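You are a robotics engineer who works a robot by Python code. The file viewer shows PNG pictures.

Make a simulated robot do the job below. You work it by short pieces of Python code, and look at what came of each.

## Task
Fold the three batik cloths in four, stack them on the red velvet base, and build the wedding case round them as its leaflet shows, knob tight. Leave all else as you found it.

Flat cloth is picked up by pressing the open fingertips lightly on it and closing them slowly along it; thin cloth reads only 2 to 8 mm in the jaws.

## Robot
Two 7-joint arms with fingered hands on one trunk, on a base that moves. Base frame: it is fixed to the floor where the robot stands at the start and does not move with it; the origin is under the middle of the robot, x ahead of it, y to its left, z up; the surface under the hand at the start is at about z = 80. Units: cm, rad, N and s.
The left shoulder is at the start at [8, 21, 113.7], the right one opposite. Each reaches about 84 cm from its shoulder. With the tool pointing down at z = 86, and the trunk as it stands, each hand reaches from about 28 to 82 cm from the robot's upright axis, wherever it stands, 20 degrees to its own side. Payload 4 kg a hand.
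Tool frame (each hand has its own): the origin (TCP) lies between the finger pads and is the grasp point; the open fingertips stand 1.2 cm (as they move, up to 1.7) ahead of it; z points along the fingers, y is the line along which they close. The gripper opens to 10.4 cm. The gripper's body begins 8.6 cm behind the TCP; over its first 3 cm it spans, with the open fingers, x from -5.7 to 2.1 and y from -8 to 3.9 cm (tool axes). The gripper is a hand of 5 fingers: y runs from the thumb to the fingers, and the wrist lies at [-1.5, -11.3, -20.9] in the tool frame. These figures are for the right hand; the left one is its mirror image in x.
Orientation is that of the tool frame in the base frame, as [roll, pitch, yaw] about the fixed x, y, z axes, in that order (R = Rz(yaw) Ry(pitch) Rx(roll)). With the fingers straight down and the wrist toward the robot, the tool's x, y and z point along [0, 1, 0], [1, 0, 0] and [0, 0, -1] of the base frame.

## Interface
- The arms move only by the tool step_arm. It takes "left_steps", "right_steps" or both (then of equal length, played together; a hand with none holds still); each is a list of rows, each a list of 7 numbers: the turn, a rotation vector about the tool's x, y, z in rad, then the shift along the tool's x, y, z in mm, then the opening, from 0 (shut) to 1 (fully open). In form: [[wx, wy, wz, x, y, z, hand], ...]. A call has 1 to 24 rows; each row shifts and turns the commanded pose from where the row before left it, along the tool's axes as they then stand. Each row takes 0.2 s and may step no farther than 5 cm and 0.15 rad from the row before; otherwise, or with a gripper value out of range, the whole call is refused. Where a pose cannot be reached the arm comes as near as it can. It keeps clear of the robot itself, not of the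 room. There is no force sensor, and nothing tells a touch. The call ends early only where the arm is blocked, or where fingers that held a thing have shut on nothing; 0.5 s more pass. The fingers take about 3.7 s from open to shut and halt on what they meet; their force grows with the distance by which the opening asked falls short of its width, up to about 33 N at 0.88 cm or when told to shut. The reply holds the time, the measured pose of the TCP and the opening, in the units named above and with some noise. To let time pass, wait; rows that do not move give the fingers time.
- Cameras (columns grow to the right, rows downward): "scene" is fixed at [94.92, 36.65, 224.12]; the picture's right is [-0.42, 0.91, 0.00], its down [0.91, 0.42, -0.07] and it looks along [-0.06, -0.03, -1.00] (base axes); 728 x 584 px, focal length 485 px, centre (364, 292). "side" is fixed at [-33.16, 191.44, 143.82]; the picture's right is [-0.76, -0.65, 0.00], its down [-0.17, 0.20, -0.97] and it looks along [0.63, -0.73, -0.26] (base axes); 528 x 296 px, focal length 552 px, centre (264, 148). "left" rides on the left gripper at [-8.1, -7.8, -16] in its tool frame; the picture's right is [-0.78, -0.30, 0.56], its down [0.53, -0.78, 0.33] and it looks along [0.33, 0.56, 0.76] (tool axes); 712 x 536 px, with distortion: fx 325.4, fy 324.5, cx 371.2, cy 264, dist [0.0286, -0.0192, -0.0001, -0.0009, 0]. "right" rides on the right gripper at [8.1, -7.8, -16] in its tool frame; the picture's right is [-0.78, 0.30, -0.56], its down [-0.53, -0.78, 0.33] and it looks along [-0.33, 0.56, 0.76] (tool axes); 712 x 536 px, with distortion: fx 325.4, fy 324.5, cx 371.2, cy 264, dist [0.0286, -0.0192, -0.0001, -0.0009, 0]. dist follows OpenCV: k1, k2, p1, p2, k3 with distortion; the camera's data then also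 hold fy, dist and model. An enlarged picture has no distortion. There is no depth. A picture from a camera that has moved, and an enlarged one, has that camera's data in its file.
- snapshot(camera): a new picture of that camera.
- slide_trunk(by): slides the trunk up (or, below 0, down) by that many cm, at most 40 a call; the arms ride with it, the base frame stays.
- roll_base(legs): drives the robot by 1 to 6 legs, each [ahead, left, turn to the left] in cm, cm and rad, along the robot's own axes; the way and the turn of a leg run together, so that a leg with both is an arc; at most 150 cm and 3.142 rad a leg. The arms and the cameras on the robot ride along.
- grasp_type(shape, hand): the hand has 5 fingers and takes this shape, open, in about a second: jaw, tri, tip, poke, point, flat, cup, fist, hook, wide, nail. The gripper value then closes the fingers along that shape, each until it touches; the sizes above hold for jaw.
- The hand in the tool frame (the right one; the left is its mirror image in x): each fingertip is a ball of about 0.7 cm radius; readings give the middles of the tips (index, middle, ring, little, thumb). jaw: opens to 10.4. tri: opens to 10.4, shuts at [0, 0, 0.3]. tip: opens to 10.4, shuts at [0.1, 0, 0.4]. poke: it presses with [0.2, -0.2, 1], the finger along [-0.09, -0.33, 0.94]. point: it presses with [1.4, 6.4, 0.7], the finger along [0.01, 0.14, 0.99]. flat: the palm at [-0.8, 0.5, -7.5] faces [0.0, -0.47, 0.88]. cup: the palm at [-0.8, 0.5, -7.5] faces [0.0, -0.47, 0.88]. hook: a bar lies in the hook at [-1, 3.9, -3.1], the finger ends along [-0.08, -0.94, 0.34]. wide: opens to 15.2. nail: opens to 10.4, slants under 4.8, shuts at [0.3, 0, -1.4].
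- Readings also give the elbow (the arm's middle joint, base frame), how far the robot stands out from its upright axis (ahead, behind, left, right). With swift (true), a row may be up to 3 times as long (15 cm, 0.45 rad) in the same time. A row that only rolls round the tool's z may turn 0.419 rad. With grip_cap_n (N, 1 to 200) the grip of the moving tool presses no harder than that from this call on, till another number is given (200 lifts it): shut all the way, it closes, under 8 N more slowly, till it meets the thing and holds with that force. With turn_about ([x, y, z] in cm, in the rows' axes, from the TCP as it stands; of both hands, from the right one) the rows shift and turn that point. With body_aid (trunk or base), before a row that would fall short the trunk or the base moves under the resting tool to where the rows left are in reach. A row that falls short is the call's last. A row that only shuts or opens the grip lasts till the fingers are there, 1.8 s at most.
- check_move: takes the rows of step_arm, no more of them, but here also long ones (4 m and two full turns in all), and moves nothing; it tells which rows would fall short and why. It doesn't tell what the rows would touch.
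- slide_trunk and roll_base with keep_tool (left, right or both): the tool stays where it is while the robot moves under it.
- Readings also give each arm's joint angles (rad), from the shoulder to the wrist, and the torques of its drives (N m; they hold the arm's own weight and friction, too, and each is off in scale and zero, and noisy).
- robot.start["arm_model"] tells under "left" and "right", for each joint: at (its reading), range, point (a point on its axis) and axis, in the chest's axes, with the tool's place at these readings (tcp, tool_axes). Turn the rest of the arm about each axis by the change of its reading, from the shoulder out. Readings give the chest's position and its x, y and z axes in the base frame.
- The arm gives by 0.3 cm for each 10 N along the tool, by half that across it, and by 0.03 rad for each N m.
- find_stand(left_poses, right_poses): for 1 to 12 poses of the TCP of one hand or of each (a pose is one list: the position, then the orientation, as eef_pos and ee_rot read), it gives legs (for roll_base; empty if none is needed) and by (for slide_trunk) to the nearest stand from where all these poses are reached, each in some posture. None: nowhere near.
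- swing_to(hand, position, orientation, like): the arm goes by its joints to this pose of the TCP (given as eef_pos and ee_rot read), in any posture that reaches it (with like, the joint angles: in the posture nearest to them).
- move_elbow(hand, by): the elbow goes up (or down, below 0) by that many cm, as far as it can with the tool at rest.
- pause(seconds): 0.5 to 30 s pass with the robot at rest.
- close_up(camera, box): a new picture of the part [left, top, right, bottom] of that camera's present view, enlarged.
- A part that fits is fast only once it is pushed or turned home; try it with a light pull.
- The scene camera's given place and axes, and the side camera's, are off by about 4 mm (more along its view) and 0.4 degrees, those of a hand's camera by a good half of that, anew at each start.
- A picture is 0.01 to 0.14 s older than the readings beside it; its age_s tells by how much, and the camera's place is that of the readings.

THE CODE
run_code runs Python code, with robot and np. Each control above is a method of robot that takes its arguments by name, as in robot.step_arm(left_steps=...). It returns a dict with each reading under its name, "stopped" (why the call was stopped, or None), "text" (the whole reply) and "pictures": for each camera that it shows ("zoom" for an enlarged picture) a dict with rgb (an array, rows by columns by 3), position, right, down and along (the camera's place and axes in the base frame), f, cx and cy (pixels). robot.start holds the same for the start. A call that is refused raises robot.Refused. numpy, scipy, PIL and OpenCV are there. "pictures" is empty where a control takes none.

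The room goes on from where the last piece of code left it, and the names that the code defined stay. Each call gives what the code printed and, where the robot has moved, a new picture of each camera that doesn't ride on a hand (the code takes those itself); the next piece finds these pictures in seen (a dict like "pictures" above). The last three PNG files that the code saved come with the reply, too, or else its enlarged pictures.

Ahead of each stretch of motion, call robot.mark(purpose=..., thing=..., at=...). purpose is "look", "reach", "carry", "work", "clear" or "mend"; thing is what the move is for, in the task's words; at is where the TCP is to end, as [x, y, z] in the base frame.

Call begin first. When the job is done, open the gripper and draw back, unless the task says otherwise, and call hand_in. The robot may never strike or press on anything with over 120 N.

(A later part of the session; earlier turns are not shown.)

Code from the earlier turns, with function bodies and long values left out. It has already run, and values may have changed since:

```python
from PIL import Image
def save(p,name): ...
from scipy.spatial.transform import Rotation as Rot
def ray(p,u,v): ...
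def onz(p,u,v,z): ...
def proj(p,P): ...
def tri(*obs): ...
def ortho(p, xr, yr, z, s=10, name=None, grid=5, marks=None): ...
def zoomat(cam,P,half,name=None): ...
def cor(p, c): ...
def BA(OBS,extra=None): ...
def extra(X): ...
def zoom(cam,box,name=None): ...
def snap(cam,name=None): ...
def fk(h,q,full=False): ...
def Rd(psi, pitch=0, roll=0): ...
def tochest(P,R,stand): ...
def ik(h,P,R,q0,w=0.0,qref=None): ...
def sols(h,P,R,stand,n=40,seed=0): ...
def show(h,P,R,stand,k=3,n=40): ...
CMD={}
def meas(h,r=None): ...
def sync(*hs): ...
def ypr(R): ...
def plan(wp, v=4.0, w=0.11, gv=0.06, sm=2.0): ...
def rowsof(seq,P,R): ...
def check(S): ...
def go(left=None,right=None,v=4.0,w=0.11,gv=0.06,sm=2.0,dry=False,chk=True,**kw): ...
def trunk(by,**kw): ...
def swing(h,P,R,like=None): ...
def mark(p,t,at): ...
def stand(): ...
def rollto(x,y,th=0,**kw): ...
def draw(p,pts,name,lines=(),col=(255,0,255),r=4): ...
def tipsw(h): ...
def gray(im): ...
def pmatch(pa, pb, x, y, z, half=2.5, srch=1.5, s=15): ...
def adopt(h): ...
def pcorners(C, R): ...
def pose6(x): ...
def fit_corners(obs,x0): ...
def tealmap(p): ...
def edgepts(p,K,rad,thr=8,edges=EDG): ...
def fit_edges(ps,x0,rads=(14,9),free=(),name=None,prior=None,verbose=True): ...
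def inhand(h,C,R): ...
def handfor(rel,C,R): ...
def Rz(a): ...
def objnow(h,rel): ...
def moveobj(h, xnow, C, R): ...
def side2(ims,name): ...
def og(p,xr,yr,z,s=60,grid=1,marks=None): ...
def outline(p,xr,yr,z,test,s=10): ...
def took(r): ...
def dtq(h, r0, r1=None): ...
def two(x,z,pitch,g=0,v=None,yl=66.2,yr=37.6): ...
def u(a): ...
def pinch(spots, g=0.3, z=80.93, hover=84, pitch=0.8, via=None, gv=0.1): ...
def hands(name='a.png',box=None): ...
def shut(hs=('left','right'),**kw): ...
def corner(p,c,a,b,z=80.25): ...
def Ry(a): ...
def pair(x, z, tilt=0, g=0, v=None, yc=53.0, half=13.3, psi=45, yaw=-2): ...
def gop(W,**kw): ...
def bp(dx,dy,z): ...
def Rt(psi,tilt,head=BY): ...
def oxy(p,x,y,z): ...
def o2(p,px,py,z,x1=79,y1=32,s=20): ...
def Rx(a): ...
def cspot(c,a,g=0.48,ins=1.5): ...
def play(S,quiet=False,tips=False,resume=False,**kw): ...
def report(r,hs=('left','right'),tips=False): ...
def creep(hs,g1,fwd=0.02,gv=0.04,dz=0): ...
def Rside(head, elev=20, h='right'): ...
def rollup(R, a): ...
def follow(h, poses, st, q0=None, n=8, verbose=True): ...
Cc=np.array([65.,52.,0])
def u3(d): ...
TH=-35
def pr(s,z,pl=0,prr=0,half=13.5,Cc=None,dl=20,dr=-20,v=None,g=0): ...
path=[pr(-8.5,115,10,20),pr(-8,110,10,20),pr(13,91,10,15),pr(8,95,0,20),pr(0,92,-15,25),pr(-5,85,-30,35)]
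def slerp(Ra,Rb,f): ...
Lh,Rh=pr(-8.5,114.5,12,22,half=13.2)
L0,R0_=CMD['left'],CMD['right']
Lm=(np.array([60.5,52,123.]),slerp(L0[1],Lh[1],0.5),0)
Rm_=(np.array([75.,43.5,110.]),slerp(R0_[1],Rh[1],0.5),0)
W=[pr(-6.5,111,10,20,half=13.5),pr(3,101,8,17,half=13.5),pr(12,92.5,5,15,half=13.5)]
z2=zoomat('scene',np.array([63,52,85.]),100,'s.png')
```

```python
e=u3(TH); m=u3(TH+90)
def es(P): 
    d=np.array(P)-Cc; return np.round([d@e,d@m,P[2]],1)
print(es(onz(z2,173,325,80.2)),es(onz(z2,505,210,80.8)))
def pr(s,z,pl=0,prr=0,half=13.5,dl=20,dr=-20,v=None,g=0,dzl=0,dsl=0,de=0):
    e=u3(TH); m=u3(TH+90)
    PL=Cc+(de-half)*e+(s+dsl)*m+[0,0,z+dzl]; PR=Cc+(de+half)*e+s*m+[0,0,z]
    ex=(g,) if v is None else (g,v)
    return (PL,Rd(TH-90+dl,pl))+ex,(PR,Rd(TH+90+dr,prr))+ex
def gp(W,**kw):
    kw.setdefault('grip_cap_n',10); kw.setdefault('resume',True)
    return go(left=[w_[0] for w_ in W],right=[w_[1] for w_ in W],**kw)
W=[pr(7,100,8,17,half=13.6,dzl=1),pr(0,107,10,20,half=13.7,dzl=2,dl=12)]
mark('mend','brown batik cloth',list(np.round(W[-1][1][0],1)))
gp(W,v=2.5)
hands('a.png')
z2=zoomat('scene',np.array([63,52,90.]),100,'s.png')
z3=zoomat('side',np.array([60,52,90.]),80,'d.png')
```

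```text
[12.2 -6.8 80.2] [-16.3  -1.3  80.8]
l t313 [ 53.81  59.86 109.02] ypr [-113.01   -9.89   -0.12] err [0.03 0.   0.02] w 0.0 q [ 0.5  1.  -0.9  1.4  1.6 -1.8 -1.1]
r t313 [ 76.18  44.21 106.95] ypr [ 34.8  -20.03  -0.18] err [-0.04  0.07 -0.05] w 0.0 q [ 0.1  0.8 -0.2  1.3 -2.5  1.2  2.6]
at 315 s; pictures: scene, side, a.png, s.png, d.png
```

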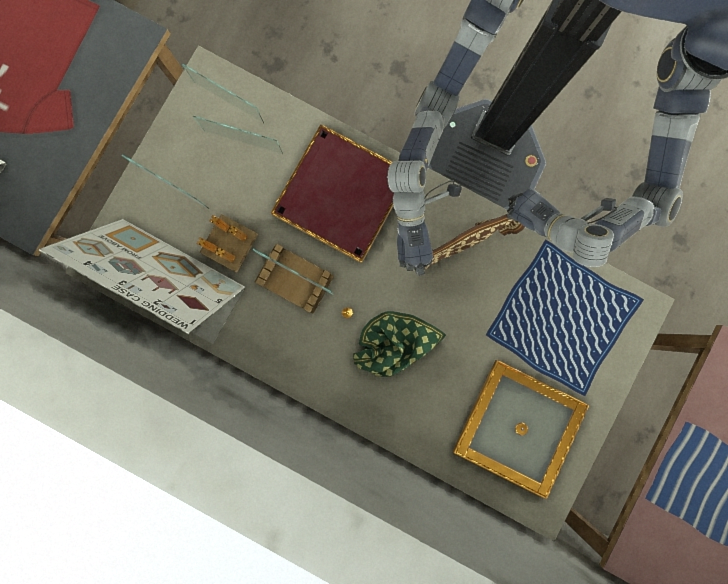

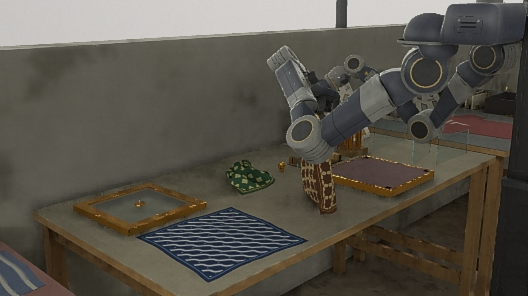

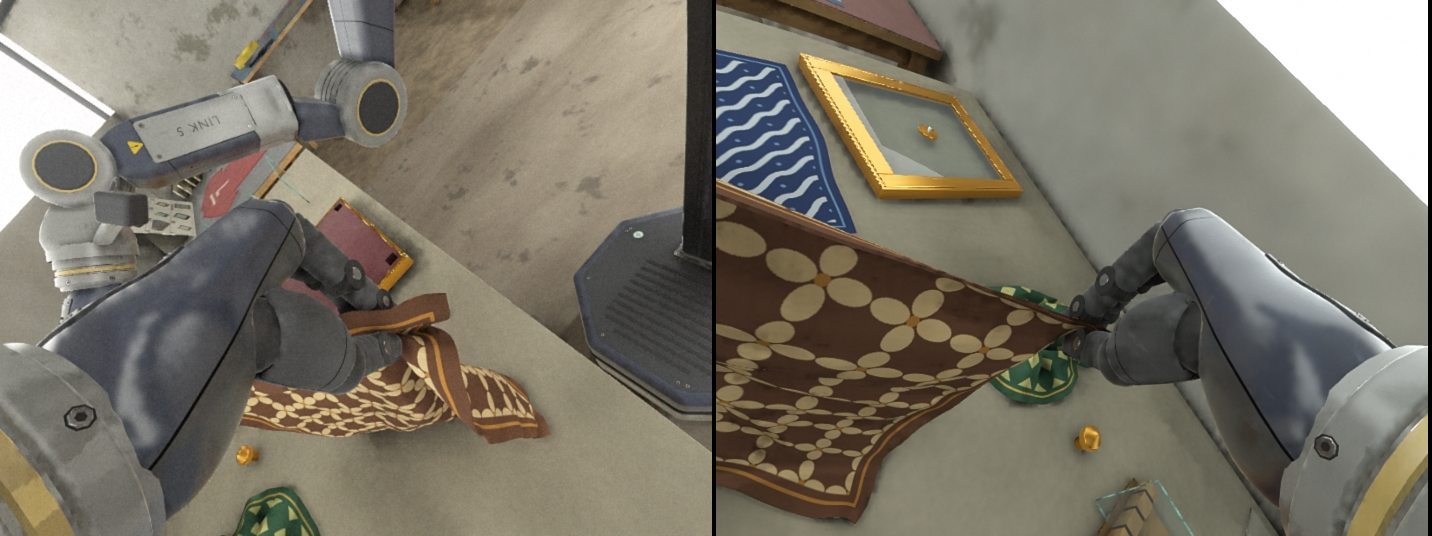

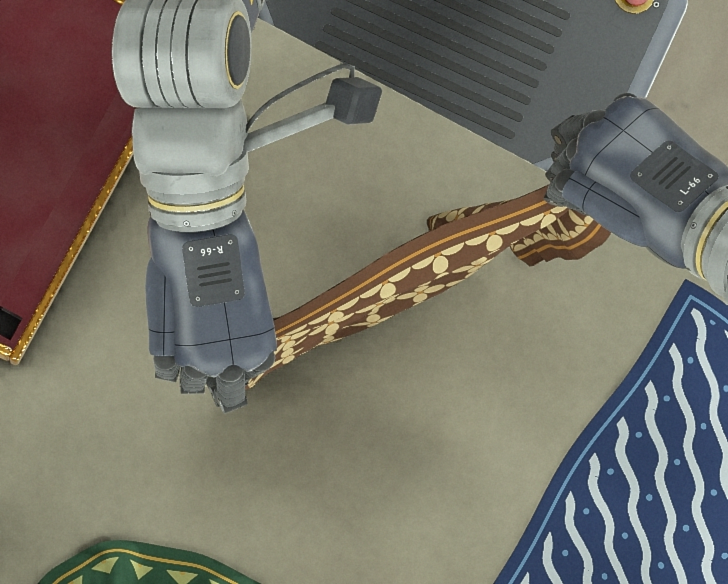

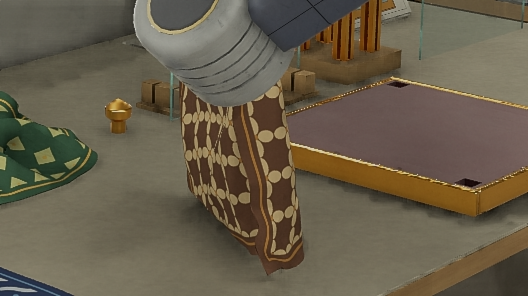

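```python
W=[pr(-3,112,12,22,half=13.7,dzl=0.5,dl=10,de=1),pr(-15,113,12,22,half=13.7,dl=10,de=2)]
for i,h in enumerate(('left','right')): follow(h,[p_[i][:2] for p_ in W],stand())
mark('mend','brown batik cloth',list(np.round(W[-1][1][0],1)))
gp(W,v=2.5)
hands('a.png')
z2=zoomat('scene',np.array([58,42,100.]),100,'s.png')
z3=zoomat('side',np.array([58,42,90.]),80,'d.png')
```

```text
l [ 52.9  56.8 112.5] err 0.00 margin 0.23 (j6) [ 0.4  1.1 -0.8  1.4  1.7 -1.8 -1. ]
l [ 46.8  46.4 113. ] err 0.00 margin 0.43 (j6) [ 0.2  1.1 -0.9  1.6  1.6 -1.6 -0.8]
r [ 75.3  41.1 112. ] err 0.00 margin 0.38 (j7) [ 0.2  0.8 -0.1  1.4 -2.5  1.3  2.6]
r [ 69.3  30.7 113. ] err 0.00 margin 0.44 (j6) [ 0.4  0.8 -0.   1.5 -2.3  1.6  2.5]
l t318 [ 46.77  46.38 113.  ] ypr [-114.78  -11.89    0.12] err [-0.04 -0.04  0.  ] w 0.0 q [ 0.2  1.1 -0.9  1.6  1.6 -1.6 -0.8]
r t318 [ 69.18  30.72 112.98] ypr [ 34.69 -21.69   0.12] err [-0.08  0.01 -0.02] w 0.0 q [ 0.4  0.8 -0.   1.6 -2.3  1.6  2.5]
at 320 s; pictures: scene, side, a.png, s.png, d.png
```

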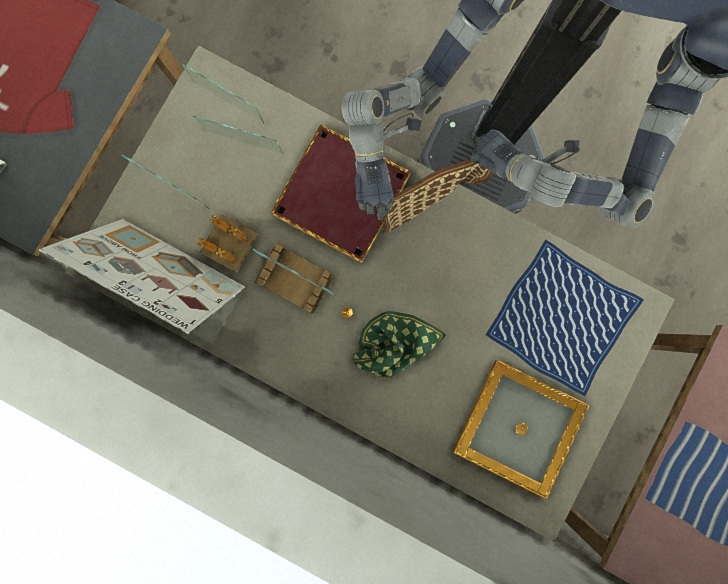

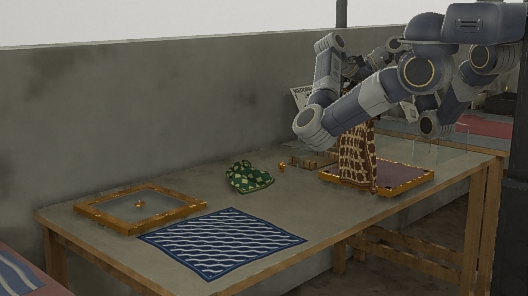

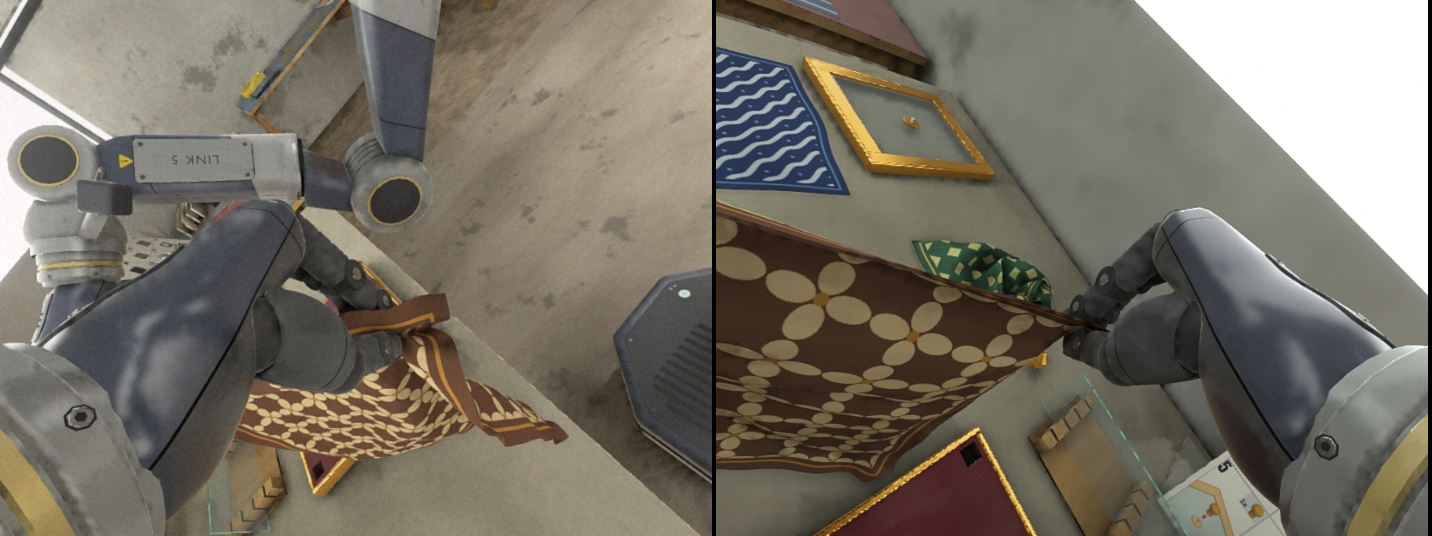

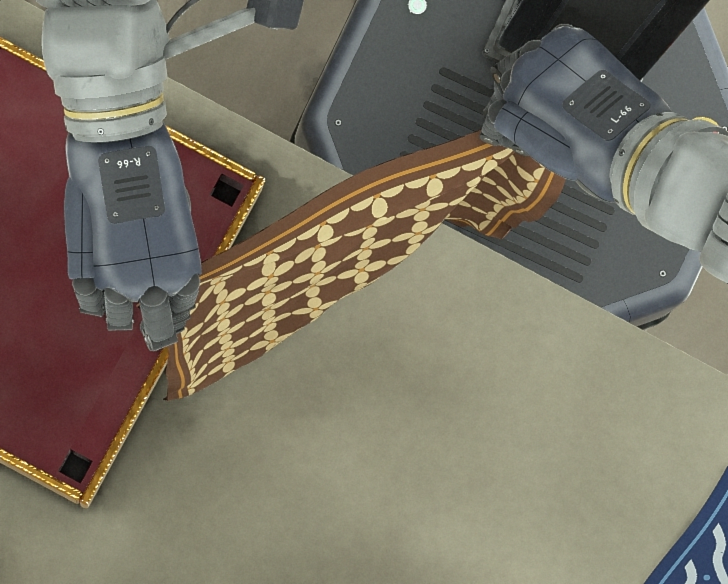

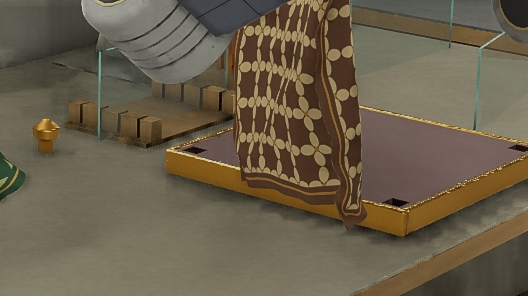

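```python
kw=dict(half=13.7,dl=12,de=2)
mark('work','brown batik cloth',list(np.round(pr(15,90,**kw)[1][0],1)))
gp([pr(-12,110.6,12,22,**kw),pr(-7,109.3,12,22,**kw)],v=2.0)
st=stand(); print(st)
rollto(st[0]+5.7,st[1]+8.0,0)
print(stand(),es(meas('left')[0]),es(meas('right')[0]))
z3=zoomat('side',np.array([60,55,90.]),80,'d.png')
z2=zoomat('scene',np.array([63,52,90.]),100,'s.png')
```

```text
l t323 [ 51.35  52.96 109.29] ypr [-113.09  -12.12    0.  ] err [-0.05 -0.02 -0.01] w 0.0 q [ 0.3  1.  -0.9  1.5  1.6 -1.7 -1. ]
r t323 [ 73.79  37.29 109.3 ] ypr [ 34.68 -21.98   0.  ] err [-0.06  0.03  0.  ] w 0.0 q [ 0.2  0.7 -0.1  1.4 -2.4  1.4  2.5]
(10.1, 55.09, np.float64(-0.41252248420420584), 129.26)
base [ 15.84  63.26  -0.46 129.26] None
(15.84, 63.26, np.float64(-0.4640856646800507), 129.26) [-11.7   2.9 109.3] [ 15.6   2.8 109.3]
at 325 s; pictures: scene, side, d.png, s.png
```

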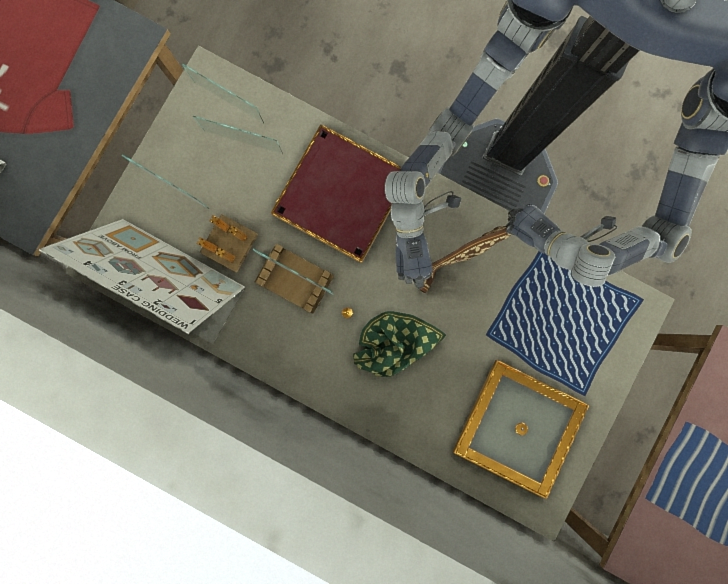

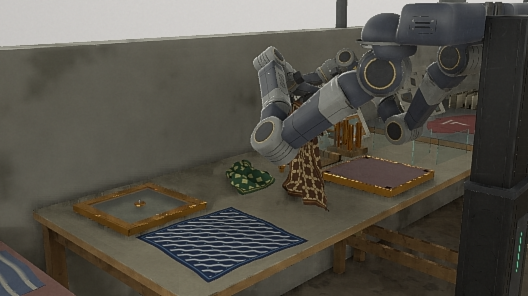

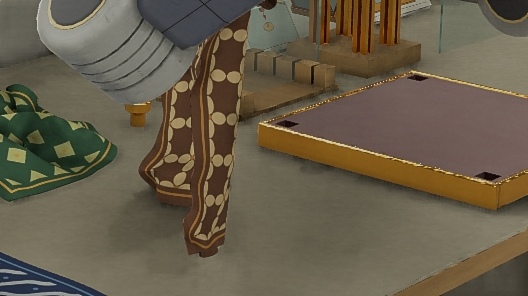

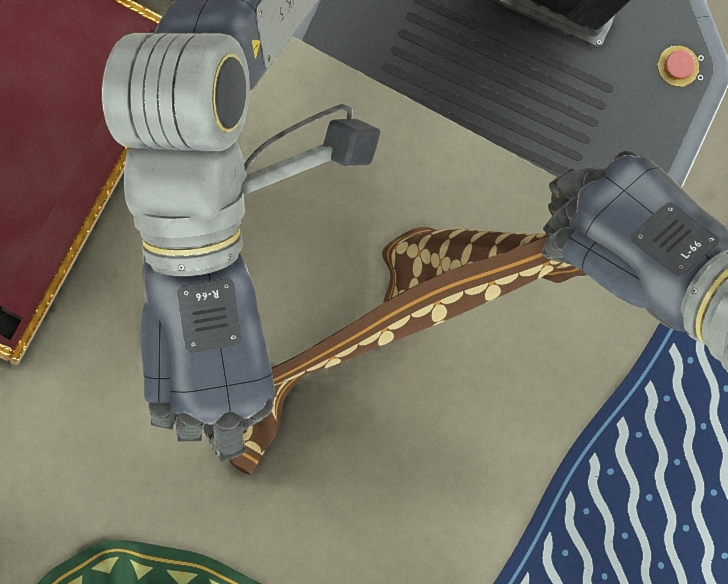

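```python
z3=zoomat('side',np.array([62,55,90.]),80,'d.png')
z2=zoomat('scene',np.array([66,54,95.]),100,'s.png')
hands('a.png')
```

```text
at 329 s; pictures: d.png, s.png, a.png
```

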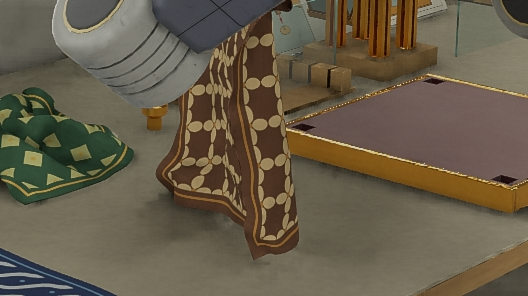

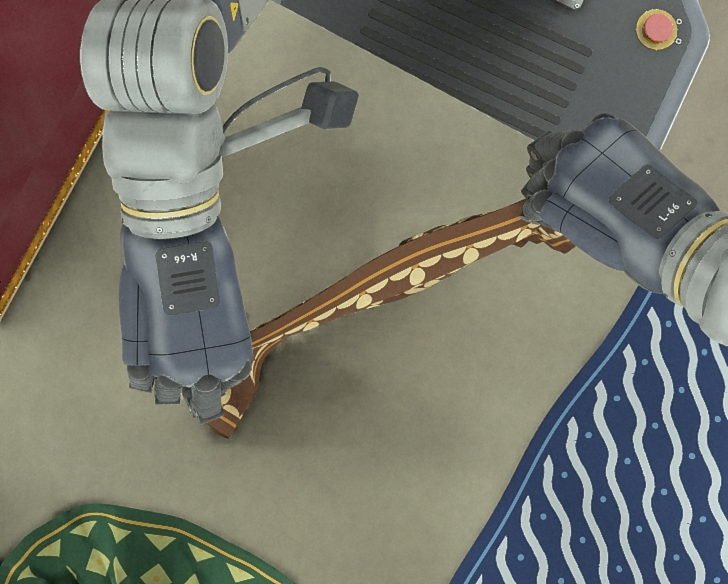

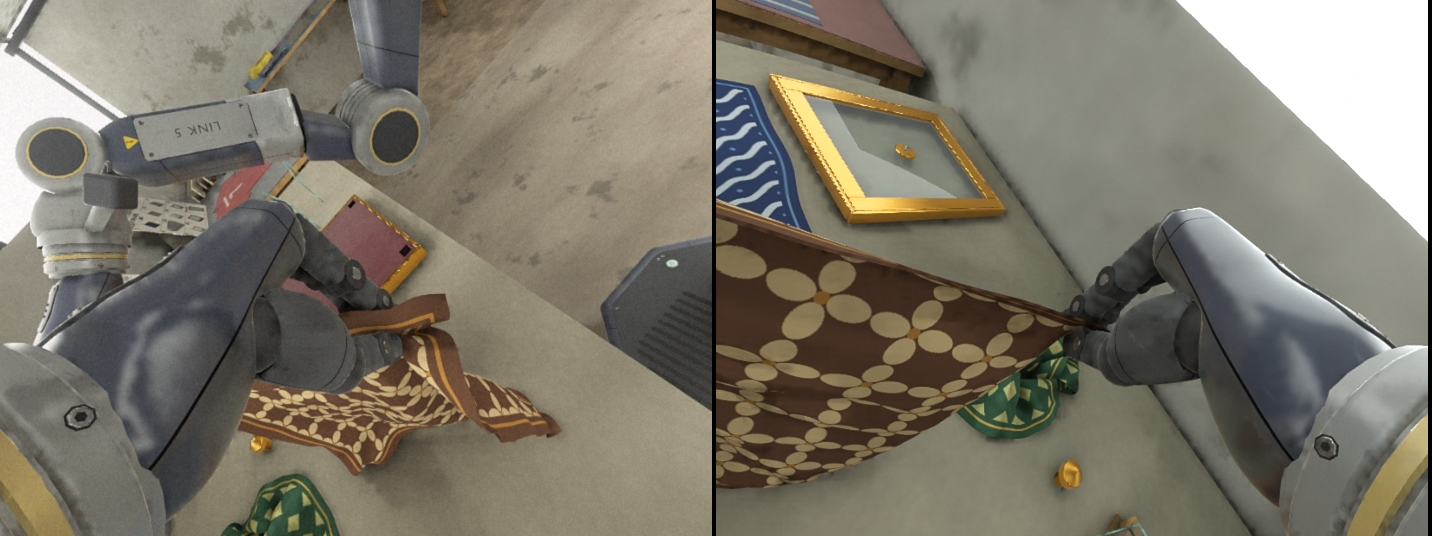

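```python
TY=-3.42
ex=u3(TY); ey=u3(TY+90)
E0=np.array([38.5,-44.6,0])+ (np.array([48.2,118.9,0])-np.array([38.5,-44.6,0]))*((52+44.6)/163.5)
print(E0)
def pe(a,z,pl,prr,psl=-163,psr=10,half=13.7,b=-0.7,g=0,v=None,dal=0,dzl=0):
    # a: distance in from the table's front edge, b: along the edge
    exx=(g,) if v is None else (g,v)
    return (E0+(a+dal)*ex+(b+half)*ey+[0,0,z+dzl],Rd(psl,pl))+exx,(E0+a*ex+(b-half)*ey+[0,0,z],Rd(psr,prr))+exx
path=[pe(-5,111,-20,15),pe(-5,95,-20,10),pe(5,91,-15,5),pe(26,91,-15,5),pe(18,95,-20,15),pe(9,92,-35,30),pe(5,85,-45,45)]
for st in [(-3,53,0,129.3),(2,53,0,129.3)]:
    print(st)
    for i,h in enumerate(('left','right')): follow(h,[p_[i][:2] for p_ in path],st)
```

```text
[44.23 52.    0.  ]
(-3, 53, 0, 129.3)
l [ 40.   65.3 111. ] err 0.00 margin 0.00 (j6) [ 0.5  1.4 -1.2  1.5  1.7 -2.  -1.7]
l [40.  65.3 95. ] err 0.00 margin 0.27 (j6) [ 0.5  1.1 -1.5  1.5  1.4 -1.7 -1.9]
l [50.  64.7 91. ] err 0.00 margin 0.32 (j6) [ 0.2  1.2 -1.4  0.8  1.5 -1.7 -2.3]
l [71.  63.4 91. ] err 34.59 margin 0.00 (j4) [-0.6  1.5 -1.3  0.   1.5 -1.7 -3. ]
l [63.  63.9 95. ] err 10.51 margin 0.00 (j4) [-0.3  1.4 -1.4  0.   1.5 -1.7 -2.8]
l [54.  64.4 92. ] err 0.00 margin 0.57 (j6) [ 0.3  1.2 -1.5  1.   1.3 -1.4 -2.1]
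l [50.  64.7 85. ] err 0.00 margin 0.77 (j6) [ 0.4  1.1 -1.7  1.2  1.  -1.2 -1.8]
r [ 38.4  37.9 111. ] err 3.78 margin 0.00 (j5) [-0.   0.3 -0.1  2.4 -2.9  1.8  3. ]
r [38.4 37.9 95. ] err 4.75 margin 0.00 (j5) [ 0.1 -0.2 -0.1  2.2 -2.9  1.2  3. ]
r [48.4 37.3 91. ] err 3.52 margin 0.00 (j5) [ 0.3  0.2 -0.4  1.7 -2.9  1.2  3. ]
r [69.3 36.1 91. ] err 0.02 margin 0.00 (j5) [ 0.1  0.9 -0.2  0.7 -2.9  0.8  3. ]
r [61.3 36.6 95. ] err 1.42 margin 0.00 (j5) [ 0.2  0.5 -0.2  1.4 -2.9  0.9  3. ]
r [52.4 37.1 92. ] err 0.00 margin 0.04 (j5) [ 0.2 -0.  -0.2  1.7 -2.8  0.5  2.8]
r [48.4 37.3 85. ] err 0.00 margin 0.96 (j2) [ 0.2 -0.2 -0.1  1.4 -0.8  0.3  0.8]
(2, 53, 0, 129.3)
l [ 40.   65.3 111. ] err 0.00 margin 0.00 (j6) [ 0.5  1.4 -1.2  1.7  1.7 -2.  -1.6]
l [40.  65.3 95. ] err 0.00 margin 0.26 (j6) [ 0.6  1.1 -1.5  1.7  1.4 -1.7 -1.8]
l [50.  64.7 91. ] err 0.00 margin 0.32 (j6) [ 0.4  1.1 -1.4  1.1  1.4 -1.7 -2.1]
l [71.  63.4 91. ] err 25.51 margin 0.00 (j4) [-0.5  1.4 -1.3  0.   1.5 -1.7 -3. ]
l [63.  63.9 95. ] err 0.00 margin 0.26 (j4) [-0.   1.4 -1.4  0.3  1.5 -1.7 -2.5]
l [54.  64.4 92. ] err 0.00 margin 0.52 (j6) [ 0.4  1.2 -1.6  1.3  1.2 -1.5 -1.9]
l [50.  64.7 85. ] err 0.00 margin 0.71 (j6) [ 0.5  1.  -1.8  1.5  0.9 -1.3 -1.7]
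r [ 38.4  37.9 111. ] err 3.95 margin 0.00 (j4) [-0.1  0.2 -0.   2.6 -2.9  1.9  3. ]
r [38.4 37.9 95. ] err 4.70 margin 0.00 (j5) [ 0.4 -0.5 -0.4  2.3 -2.9  1.1  2.8]
r [48.4 37.3 91. ] err 4.34 margin 0.00 (j5) [-0.2 -0.   0.1  1.9 -2.9  1.2  3. ]
r [69.3 36.1 91. ] err 0.80 margin 0.00 (j5) [ 0.1  0.7 -0.3  1.  -2.9  1.   3. ]
r [61.3 36.6 95. ] err 1.93 margin 0.00 (j5) [ 0.2  0.3 -0.3  1.6 -2.9  1.   3. ]
r [52.4 37.1 92. ] err 0.00 margin 0.11 (j5) [ 0.3 -0.2 -0.3  1.8 -2.8  0.5  2.7]
r [48.4 37.3 85. ] err 0.00 margin 0.79 (j2) [ 0.3 -0.4 -0.2  1.5 -0.9  0.4  0.8]
at 329 s; pictures: none, as the robot has not moved
```

```python
pa=[pe(-5,111,-10,20,psl=-160,psr=10),pe(-5,96,-15,15,psl=-160),pe(4,91,-15,10,psl=-160)]
pb=[pe(16,91,-15,10,psl=-160),pe(26,91,-15,10,psl=-160),pe(18,95,-20,15,psl=-160),pe(9,92,-35,30,psl=-160),pe(5,85,-45,45,psl=-160)]
for hd,y0 in [(-25,64),(-32,68)]:
    print(hd)
    for i,h in enumerate(('left','right')):
        o=follow(h,[p_[i][:2] for p_ in pa],(3,y0,hd,129.3))
        o=follow(h,[p_[i][:2] for p_ in pb],(15,y0-0.7,hd,129.3),q0=o[-1][0])
```

```text
-25
l [ 40.   65.3 111. ] err 0.00 margin 0.00 (j6) [ 0.8  1.2 -1.1  1.9  1.8 -2.  -1.2]
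l [40.  65.3 96. ] err 0.00 margin 0.20 (j6) [ 1.   0.9 -1.5  1.9  1.3 -1.8 -1.4]
l [49.  64.7 91. ] err 0.00 margin 0.31 (j6) [ 0.9  0.9 -1.4  1.5  1.3 -1.7 -1.7]
l [61. 64. 91.] err 0.00 margin 0.31 (j6) [ 0.9  0.9 -1.4  1.5  1.3 -1.7 -1.7]
l [71.  63.4 91. ] err 0.00 margin 0.33 (j6) [ 0.6  1.1 -1.3  1.   1.4 -1.7 -2. ]
l [63.  63.9 95. ] err 0.00 margin 0.27 (j6) [ 0.8  1.  -1.4  1.5  1.3 -1.7 -1.7]
l [54.  64.4 92. ] err 0.00 margin 0.32 (j6) [ 0.9  0.9 -1.7  2.   0.9 -1.7 -1.3]
l [50.  64.7 85. ] err 0.00 margin 0.44 (j6) [ 0.9  0.8 -2.1  1.9  0.5 -1.6 -1.1]
r [ 38.4  37.9 111. ] err 0.00 margin 0.11 (j7) [ 0.1  0.3 -0.2  2.3 -2.6  1.6  2.9]
r [38.4 37.9 96. ] err 0.00 margin 0.17 (j5) [ 0.2 -0.1 -0.2  2.  -2.7  1.2  2.6]
r [47.4 37.4 91. ] err 0.00 margin 0.10 (j5) [ 0.1  0.2 -0.3  1.6 -2.8  1.1  2.7]
r [59.3 36.7 91. ] err 0.00 margin 0.10 (j5) [ 0.1  0.2 -0.3  1.6 -2.8  1.1  2.7]
r [69.3 36.1 91. ] err 0.00 margin 0.14 (j5) [-0.   0.5 -0.3  1.2 -2.7  1.   2.8]
r [61.3 36.6 95. ] err 0.00 margin 0.14 (j5) [ 0.1  0.3 -0.3  1.7 -2.7  1.1  2.7]
r [52.4 37.1 92. ] err 0.00 margin 0.60 (j5) [ 0.2 -0.2 -0.2  1.9 -2.3  0.8  2.1]
r [48.4 37.3 85. ] err 0.00 margin 0.79 (j2) [ 0.3 -0.4 -0.   1.5 -1.4  0.8  1.1]
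-32
l [ 40.   65.3 111. ] err 0.00 margin 0.00 (j6) [ 0.8  1.1 -1.1  1.9  1.8 -2.  -1.1]
l [40.  65.3 96. ] err 0.00 margin 0.19 (j6) [ 1.   0.8 -1.5  1.9  1.3 -1.8 -1.4]
l [49.  64.7 91. ] err 0.00 margin 0.30 (j6) [ 0.9  0.9 -1.4  1.5  1.3 -1.7 -1.7]
l [61. 64. 91.] err 0.00 margin 0.30 (j6) [ 0.9  0.9 -1.4  1.5  1.3 -1.7 -1.7]
l [71.  63.4 91. ] err 0.00 margin 0.33 (j6) [ 0.7  1.1 -1.3  1.1  1.4 -1.7 -1.9]
l [63.  63.9 95. ] err 0.00 margin 0.25 (j6) [ 0.9  1.  -1.4  1.6  1.3 -1.8 -1.6]
l [54.  64.4 92. ] err 0.00 margin 0.29 (j6) [ 0.9  0.8 -1.7  2.   0.9 -1.7 -1.2]
l [50.  64.7 85. ] err 0.00 margin 0.40 (j6) [ 0.9  0.7 -2.1  1.9  0.5 -1.6 -1. ]
r [ 38.4  37.9 111. ] err 0.00 margin 0.18 (j7) [ 0.1  0.4 -0.2  2.1 -2.5  1.6  2.8]
r [38.4 37.9 96. ] err 0.00 margin 0.26 (j5) [ 0.1  0.1 -0.2  1.9 -2.6  1.2  2.5]
r [47.4 37.4 91. ] err 0.00 margin 0.20 (j5) [ 0.   0.3 -0.3  1.5 -2.7  1.1  2.6]
r [59.3 36.7 91. ] err 0.00 margin 0.20 (j5) [ 0.   0.3 -0.3  1.5 -2.7  1.1  2.6]
r [69.3 36.1 91. ] err 0.00 margin 0.25 (j5) [-0.1  0.7 -0.3  1.  -2.6  0.9  2.7]
r [61.3 36.6 95. ] err 0.00 margin 0.24 (j5) [ 0.   0.4 -0.3  1.5 -2.6  1.1  2.6]
r [52.4 37.1 92. ] err 0.00 margin 0.65 (j5) [ 0.2 -0.1 -0.2  1.7 -2.2  0.9  2.1]
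r [48.4 37.3 85. ] err 0.00 margin 0.94 (j2) [ 0.3 -0.2 -0.1  1.4 -1.5  0.9  1.2]
at 329 s; pictures: none, as the robot has not moved
```

```python
def viastand(Wp,st_to,st_from):
    # pose wanted at stand st_to, expressed for stand st_from
    Ra=Rz(st_from[2]-st_to[2]); P_=Ra@(Wp[0]-np.array([st_to[0],st_to[1],0]))+np.array([st_from[0],st_from[1],0])
    return (P_,Ra@Wp[1])+tuple(Wp[2:])
stN=(3,66,-28); st=stand()
Lh,Rh=pe(-5,112,-5,20,psl=-143,psr=10)
Lh0,Rh0=viastand(Lh,stN,st),viastand(Rh,stN,st)
print(Lh0[0],Rh0[0])
mid=pr(3,112,8,22,half=13.7,dl=12,de=1)
follow('left',[mid[0][:2],Lh0[:2]],st); follow('right',[mid[1][:2],Rh0[:2]],st)
mark('mend','brown batik cloth',list(np.round(Rh[0],1)))
gp([mid,(Lh0,Rh0)],v=2.5)
rollto(*stN)
print(meas('left')[0],meas('right')[0])
gp([pe(-4.5,97,-15,15,psl=-160)],v=2.5)
hands('a.png')
z3=zoomat('side',np.array([42,52,85.]),80,'d.png')
```

```text
[ 49.    79.73 112.  ] [ 60.19  54.72 112.  ]
l [ 56.3  61.7 112. ] err 0.00 margin 0.30 (j6) [ 0.3  1.1 -0.9  1.5  1.6 -1.7 -0.9]
l [ 49.   79.7 112. ] err 0.00 margin 0.00 (j6) [ 0.9  1.1 -0.9  1.9  1.8 -2.  -0.9]
r [ 78.8  46.  112. ] err 0.00 margin 0.43 (j7) [ 0.2  0.8 -0.1  1.5 -2.4  1.4  2.6]
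r [ 60.2  54.7 112. ] err 0.00 margin 0.11 (j7) [ 0.1  0.4 -0.2  2.2 -2.6  1.7  2.9]
l t332 [ 48.96  79.69 112.02] ypr [-115.58    4.79   -0.29] err [-0.04 -0.04  0.02] w 0.0 q [ 1.   1.3 -1.2  1.9  2.  -1.8 -1. ]
r t332 [ 60.12  54.72 111.97] ypr [ 37.41 -20.03  -0.12] err [-0.07 -0.   -0.03] w 0.0 q [ 0.1  0.4 -0.2  2.2 -2.6  1.7  2.9]
base [  2.93  65.9  -27.88 129.23] None
[ 40.1   65.29 112.06] [ 38.51  38.04 112.08]
l t338 [40.59 65.16 97.03] ypr [-160.19   14.82    0.  ] err [ 0.08 -0.09  0.03] w 0.0 q [ 1.   1.1 -1.6  1.9  1.5 -1.6 -1.4]
r t338 [38.93 37.8  96.99] ypr [ 10.1 -15.1  -0. ] err [ 0.05 -0.09 -0.01] w 0.0 q [ 0.1  0.  -0.2  2.  -2.7  1.2  2.6]
at 338 s; pictures: scene, side, a.png, d.png
```

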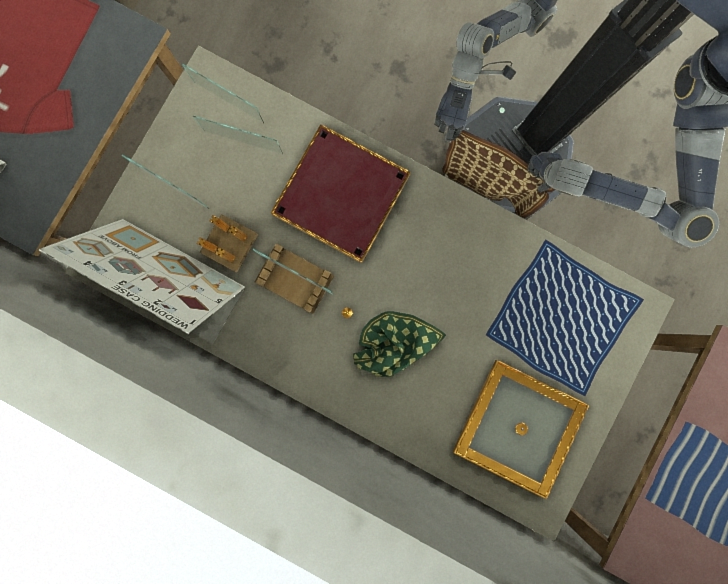

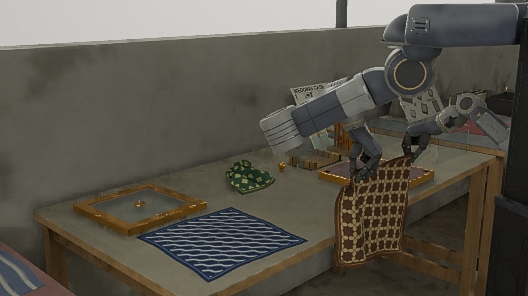

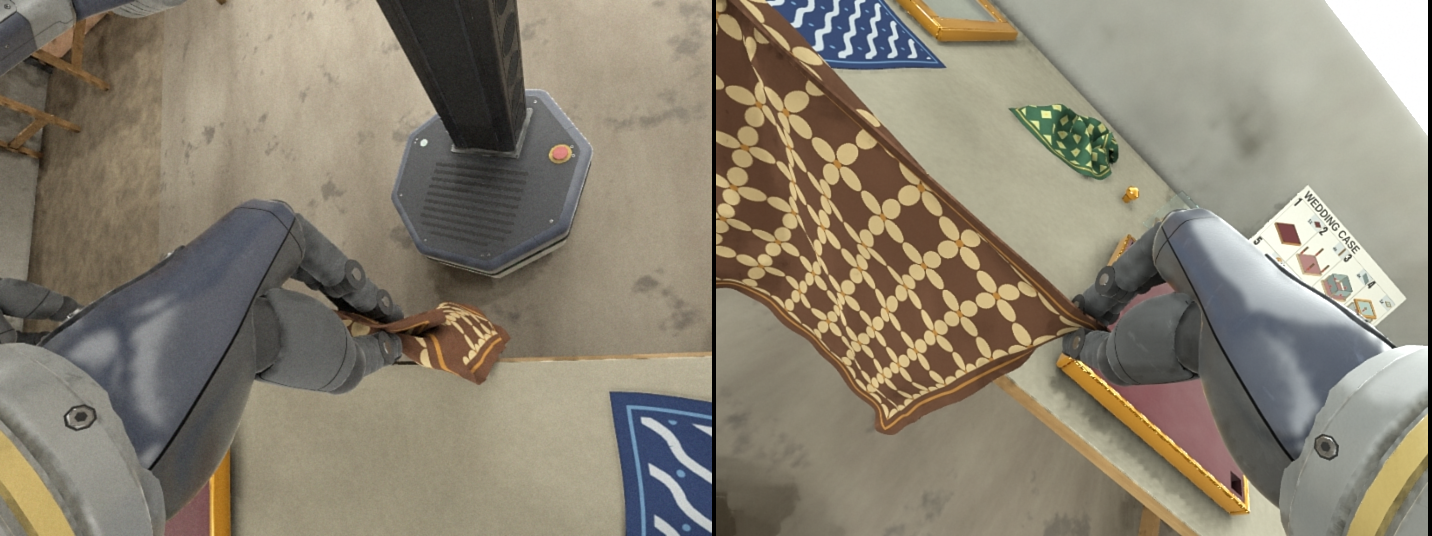

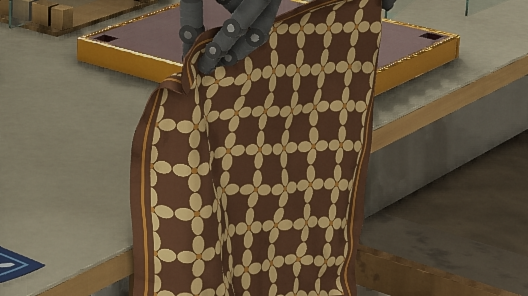

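```python
mark('work','brown batik cloth',list(np.round(pe(24,91,0,0)[1][0],1)))
gp([pe(0,92,-15,12,psl=-160),pe(4,90,-15,10,psl=-160)],v=2.0)
st=stand(); rollto(st[0]+12,st[1]-0.7,st[2])
gp([pe(21,90,-15,10,psl=-160)],v=2.0)
hands('a.png')
z3=zoomat('side',np.array([52,52,83.]),80,'d.png')
z2=zoomat('scene',np.array([55,52,85.]),100,'s.png')
```

```text
l t340 [49.03 64.61 90.  ] ypr [-160.19   14.82    0.  ] err [ 0.03 -0.13  0.  ] w 0.0 q [ 0.9  1.1 -1.6  1.5  1.4 -1.5 -1.7]
r t340 [47.48 37.3  90.02] ypr [ 10.19 -10.18   0.12] err [ 0.12 -0.09  0.02] w 0.0 q [ 0.   0.3 -0.3  1.6 -2.7  1.1  2.7]
base [ 15.2   65.05 -27.96 129.32] None
l t344 [65.99 63.67 90.02] ypr [-159.79   15.1     0.  ] err [ 0.02 -0.05  0.02] w 0.0 q [ 0.8  1.1 -1.5  1.3  1.5 -1.6 -1.8]
r t344 [64.31 36.39 90.05] ypr [ 10.08 -10.18   0.12] err [-0.02  0.02  0.05] w 0.0 q [-0.   0.4 -0.3  1.4 -2.7  1.   2.7]
at 345 s; pictures: scene, side, a.png, d.png, s.png
```

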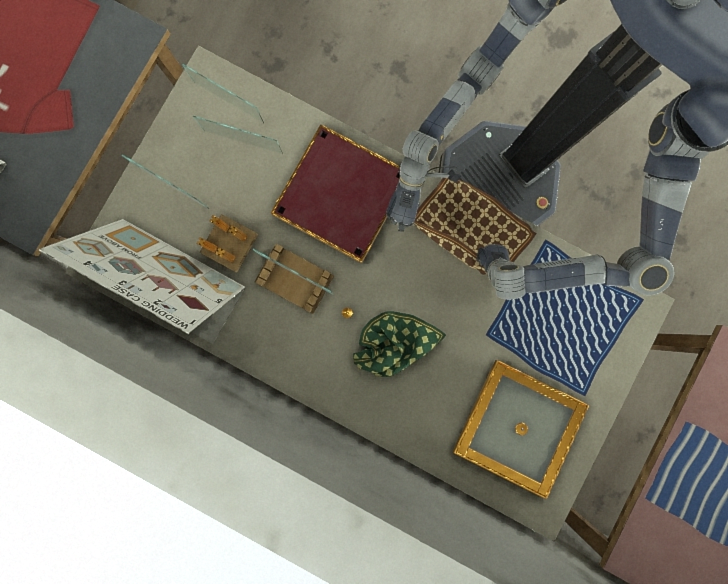

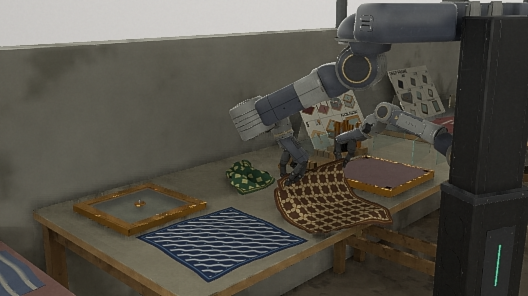

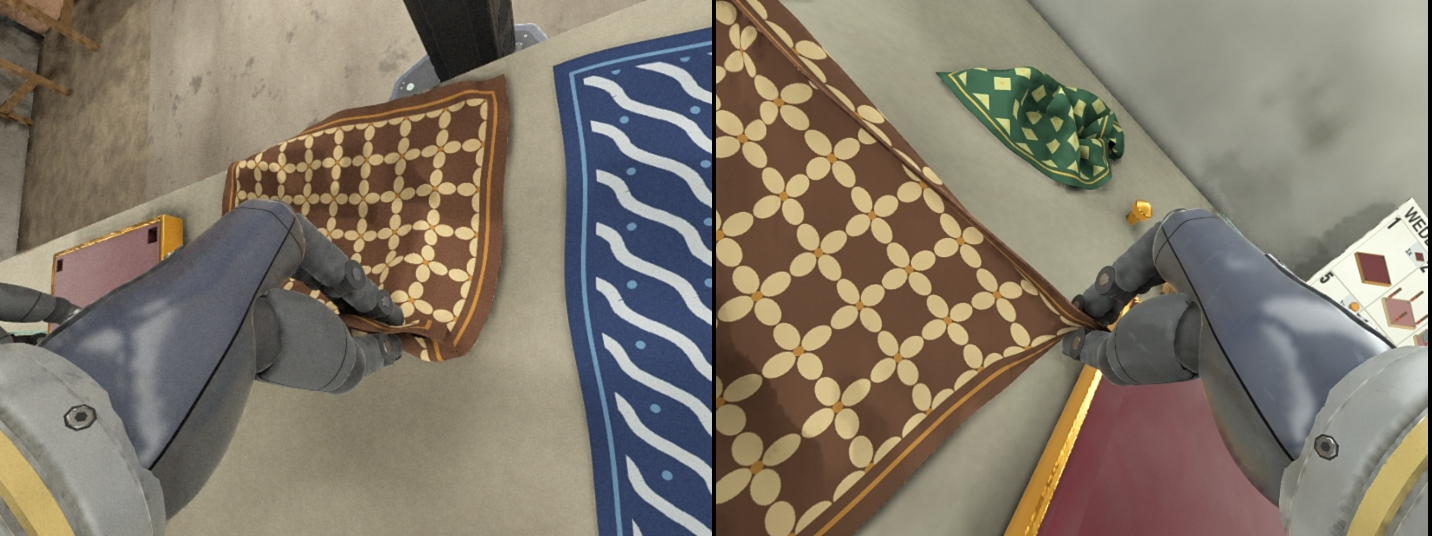

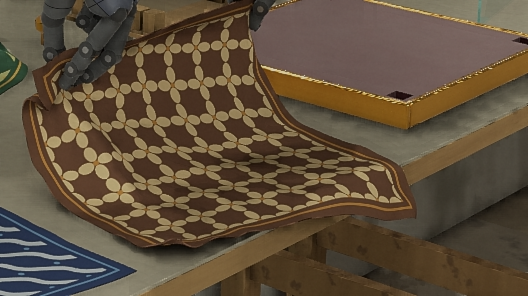

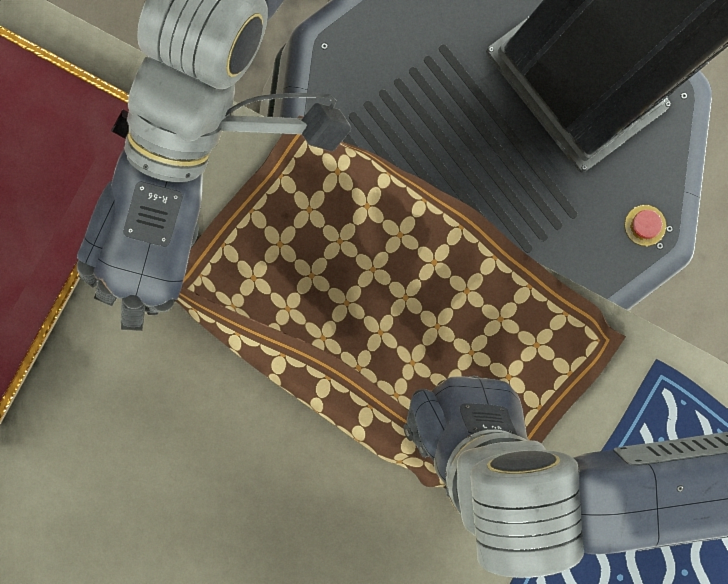

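```python
za=zoomat('side',meas('left')[0]+[-3,2,-4],36,'d.png')
zb=zoomat('side',meas('right')[0]+[-3,2,-4],36,'e.png')
side2([za['rgb'],zb['rgb']],'a.png')
p=zoomat('scene',np.array([55,52,82.]),90)
im=og(p,(36,72),(30,76),80.3,s=22,grid=2)
print(type(im))
```

```text
<class 'numpy.ndarray'>
at 345 s; pictures: d.png, e.png, a.png
```

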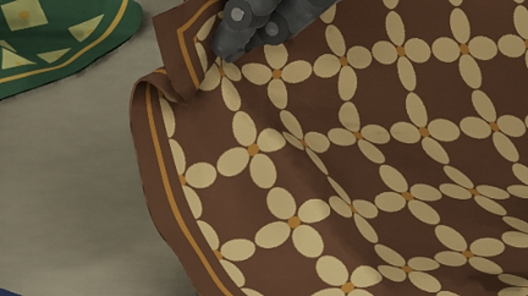

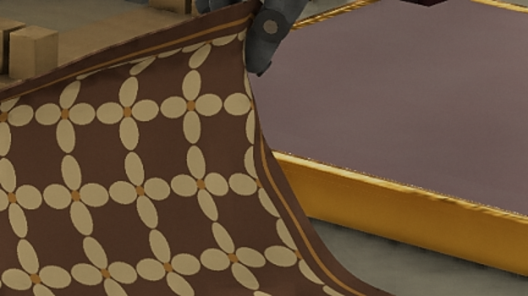

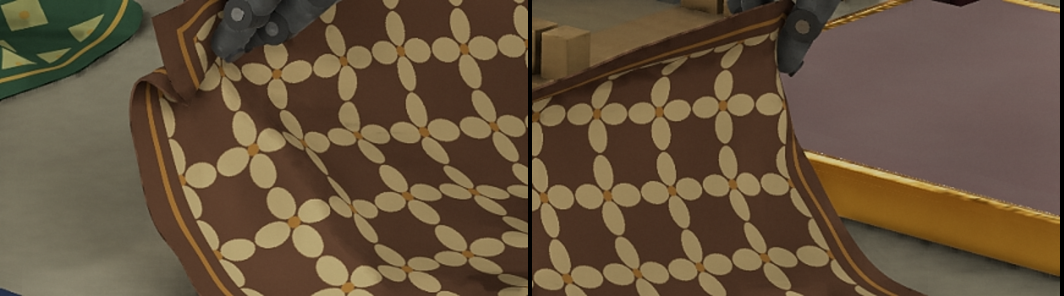

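```python
Image.fromarray(im).save('s.png')
def ab(P):
    d=np.array(P,float)-E0; return np.round([d@ex,d@ey,P[2]],1)
print(ab(meas('left')[0]),ab(meas('right')[0]))
zr=zoomat('side',np.array([52,52,83.]),80)
print(ab(onz(zr,415,217,80.0)), ab(onz(z2,625,337,80.3)))
```

```text
[21.  12.9 90. ] [ 21.  -14.4  90. ]
[-7.7 -1.3 80. ] [ 2.3 21.7 80.3]
at 345 s; pictures: s.png
```

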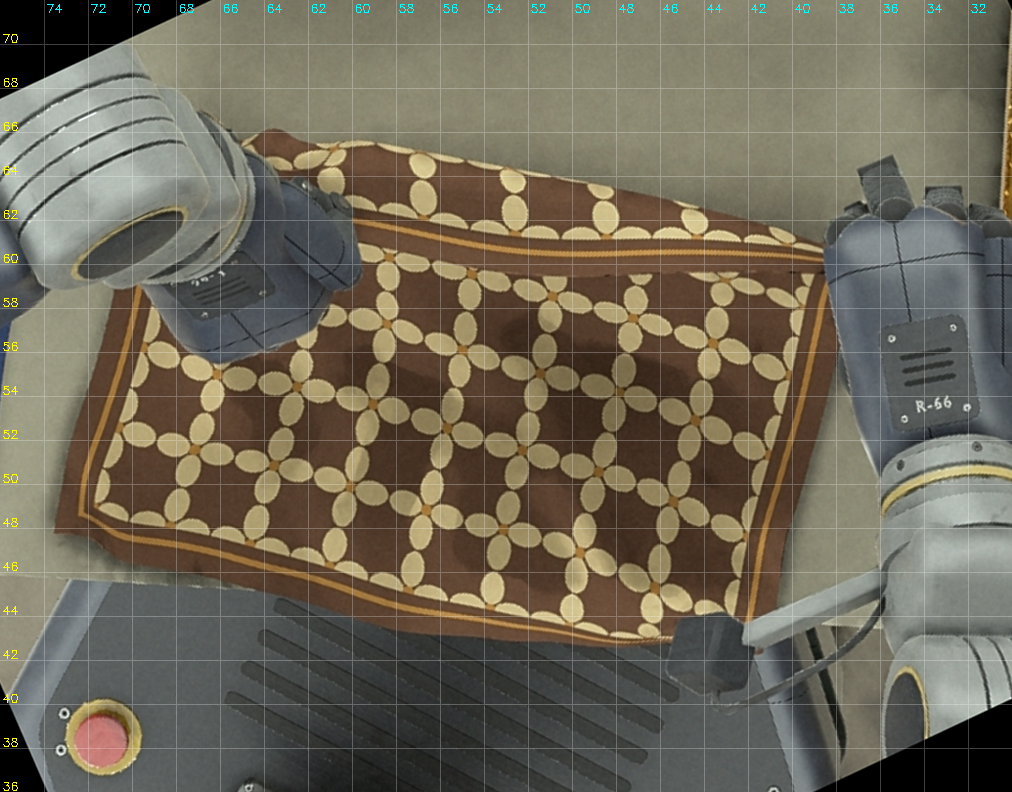

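```python
gp([pe(27.5,90.5,-15,10,psl=-160,dal=-1.5)],v=1.5)
p=zoomat('scene',np.array([58,52,82.]),90)
Image.fromarray(og(p,(38,76),(30,78),80.3,s=22,grid=2)).save('s.png')
z3=zoomat('side',np.array([56,52,83.]),80,'d.png')
```

```text
l t347 [70.97 63.4  90.49] ypr [-159.82   15.1    -0.12] err [ 0.01 -0.03 -0.01] w 0.0 q [ 0.7  1.2 -1.5  1.1  1.5 -1.6 -1.9]
r t347 [70.82 35.98 90.52] ypr [ 10.08 -10.18   0.12] err [-0.   -0.01  0.02] w 0.0 q [-0.1  0.6 -0.3  1.1 -2.7  0.9  2.7]
at 347 s; pictures: scene, side, s.png, d.png
```

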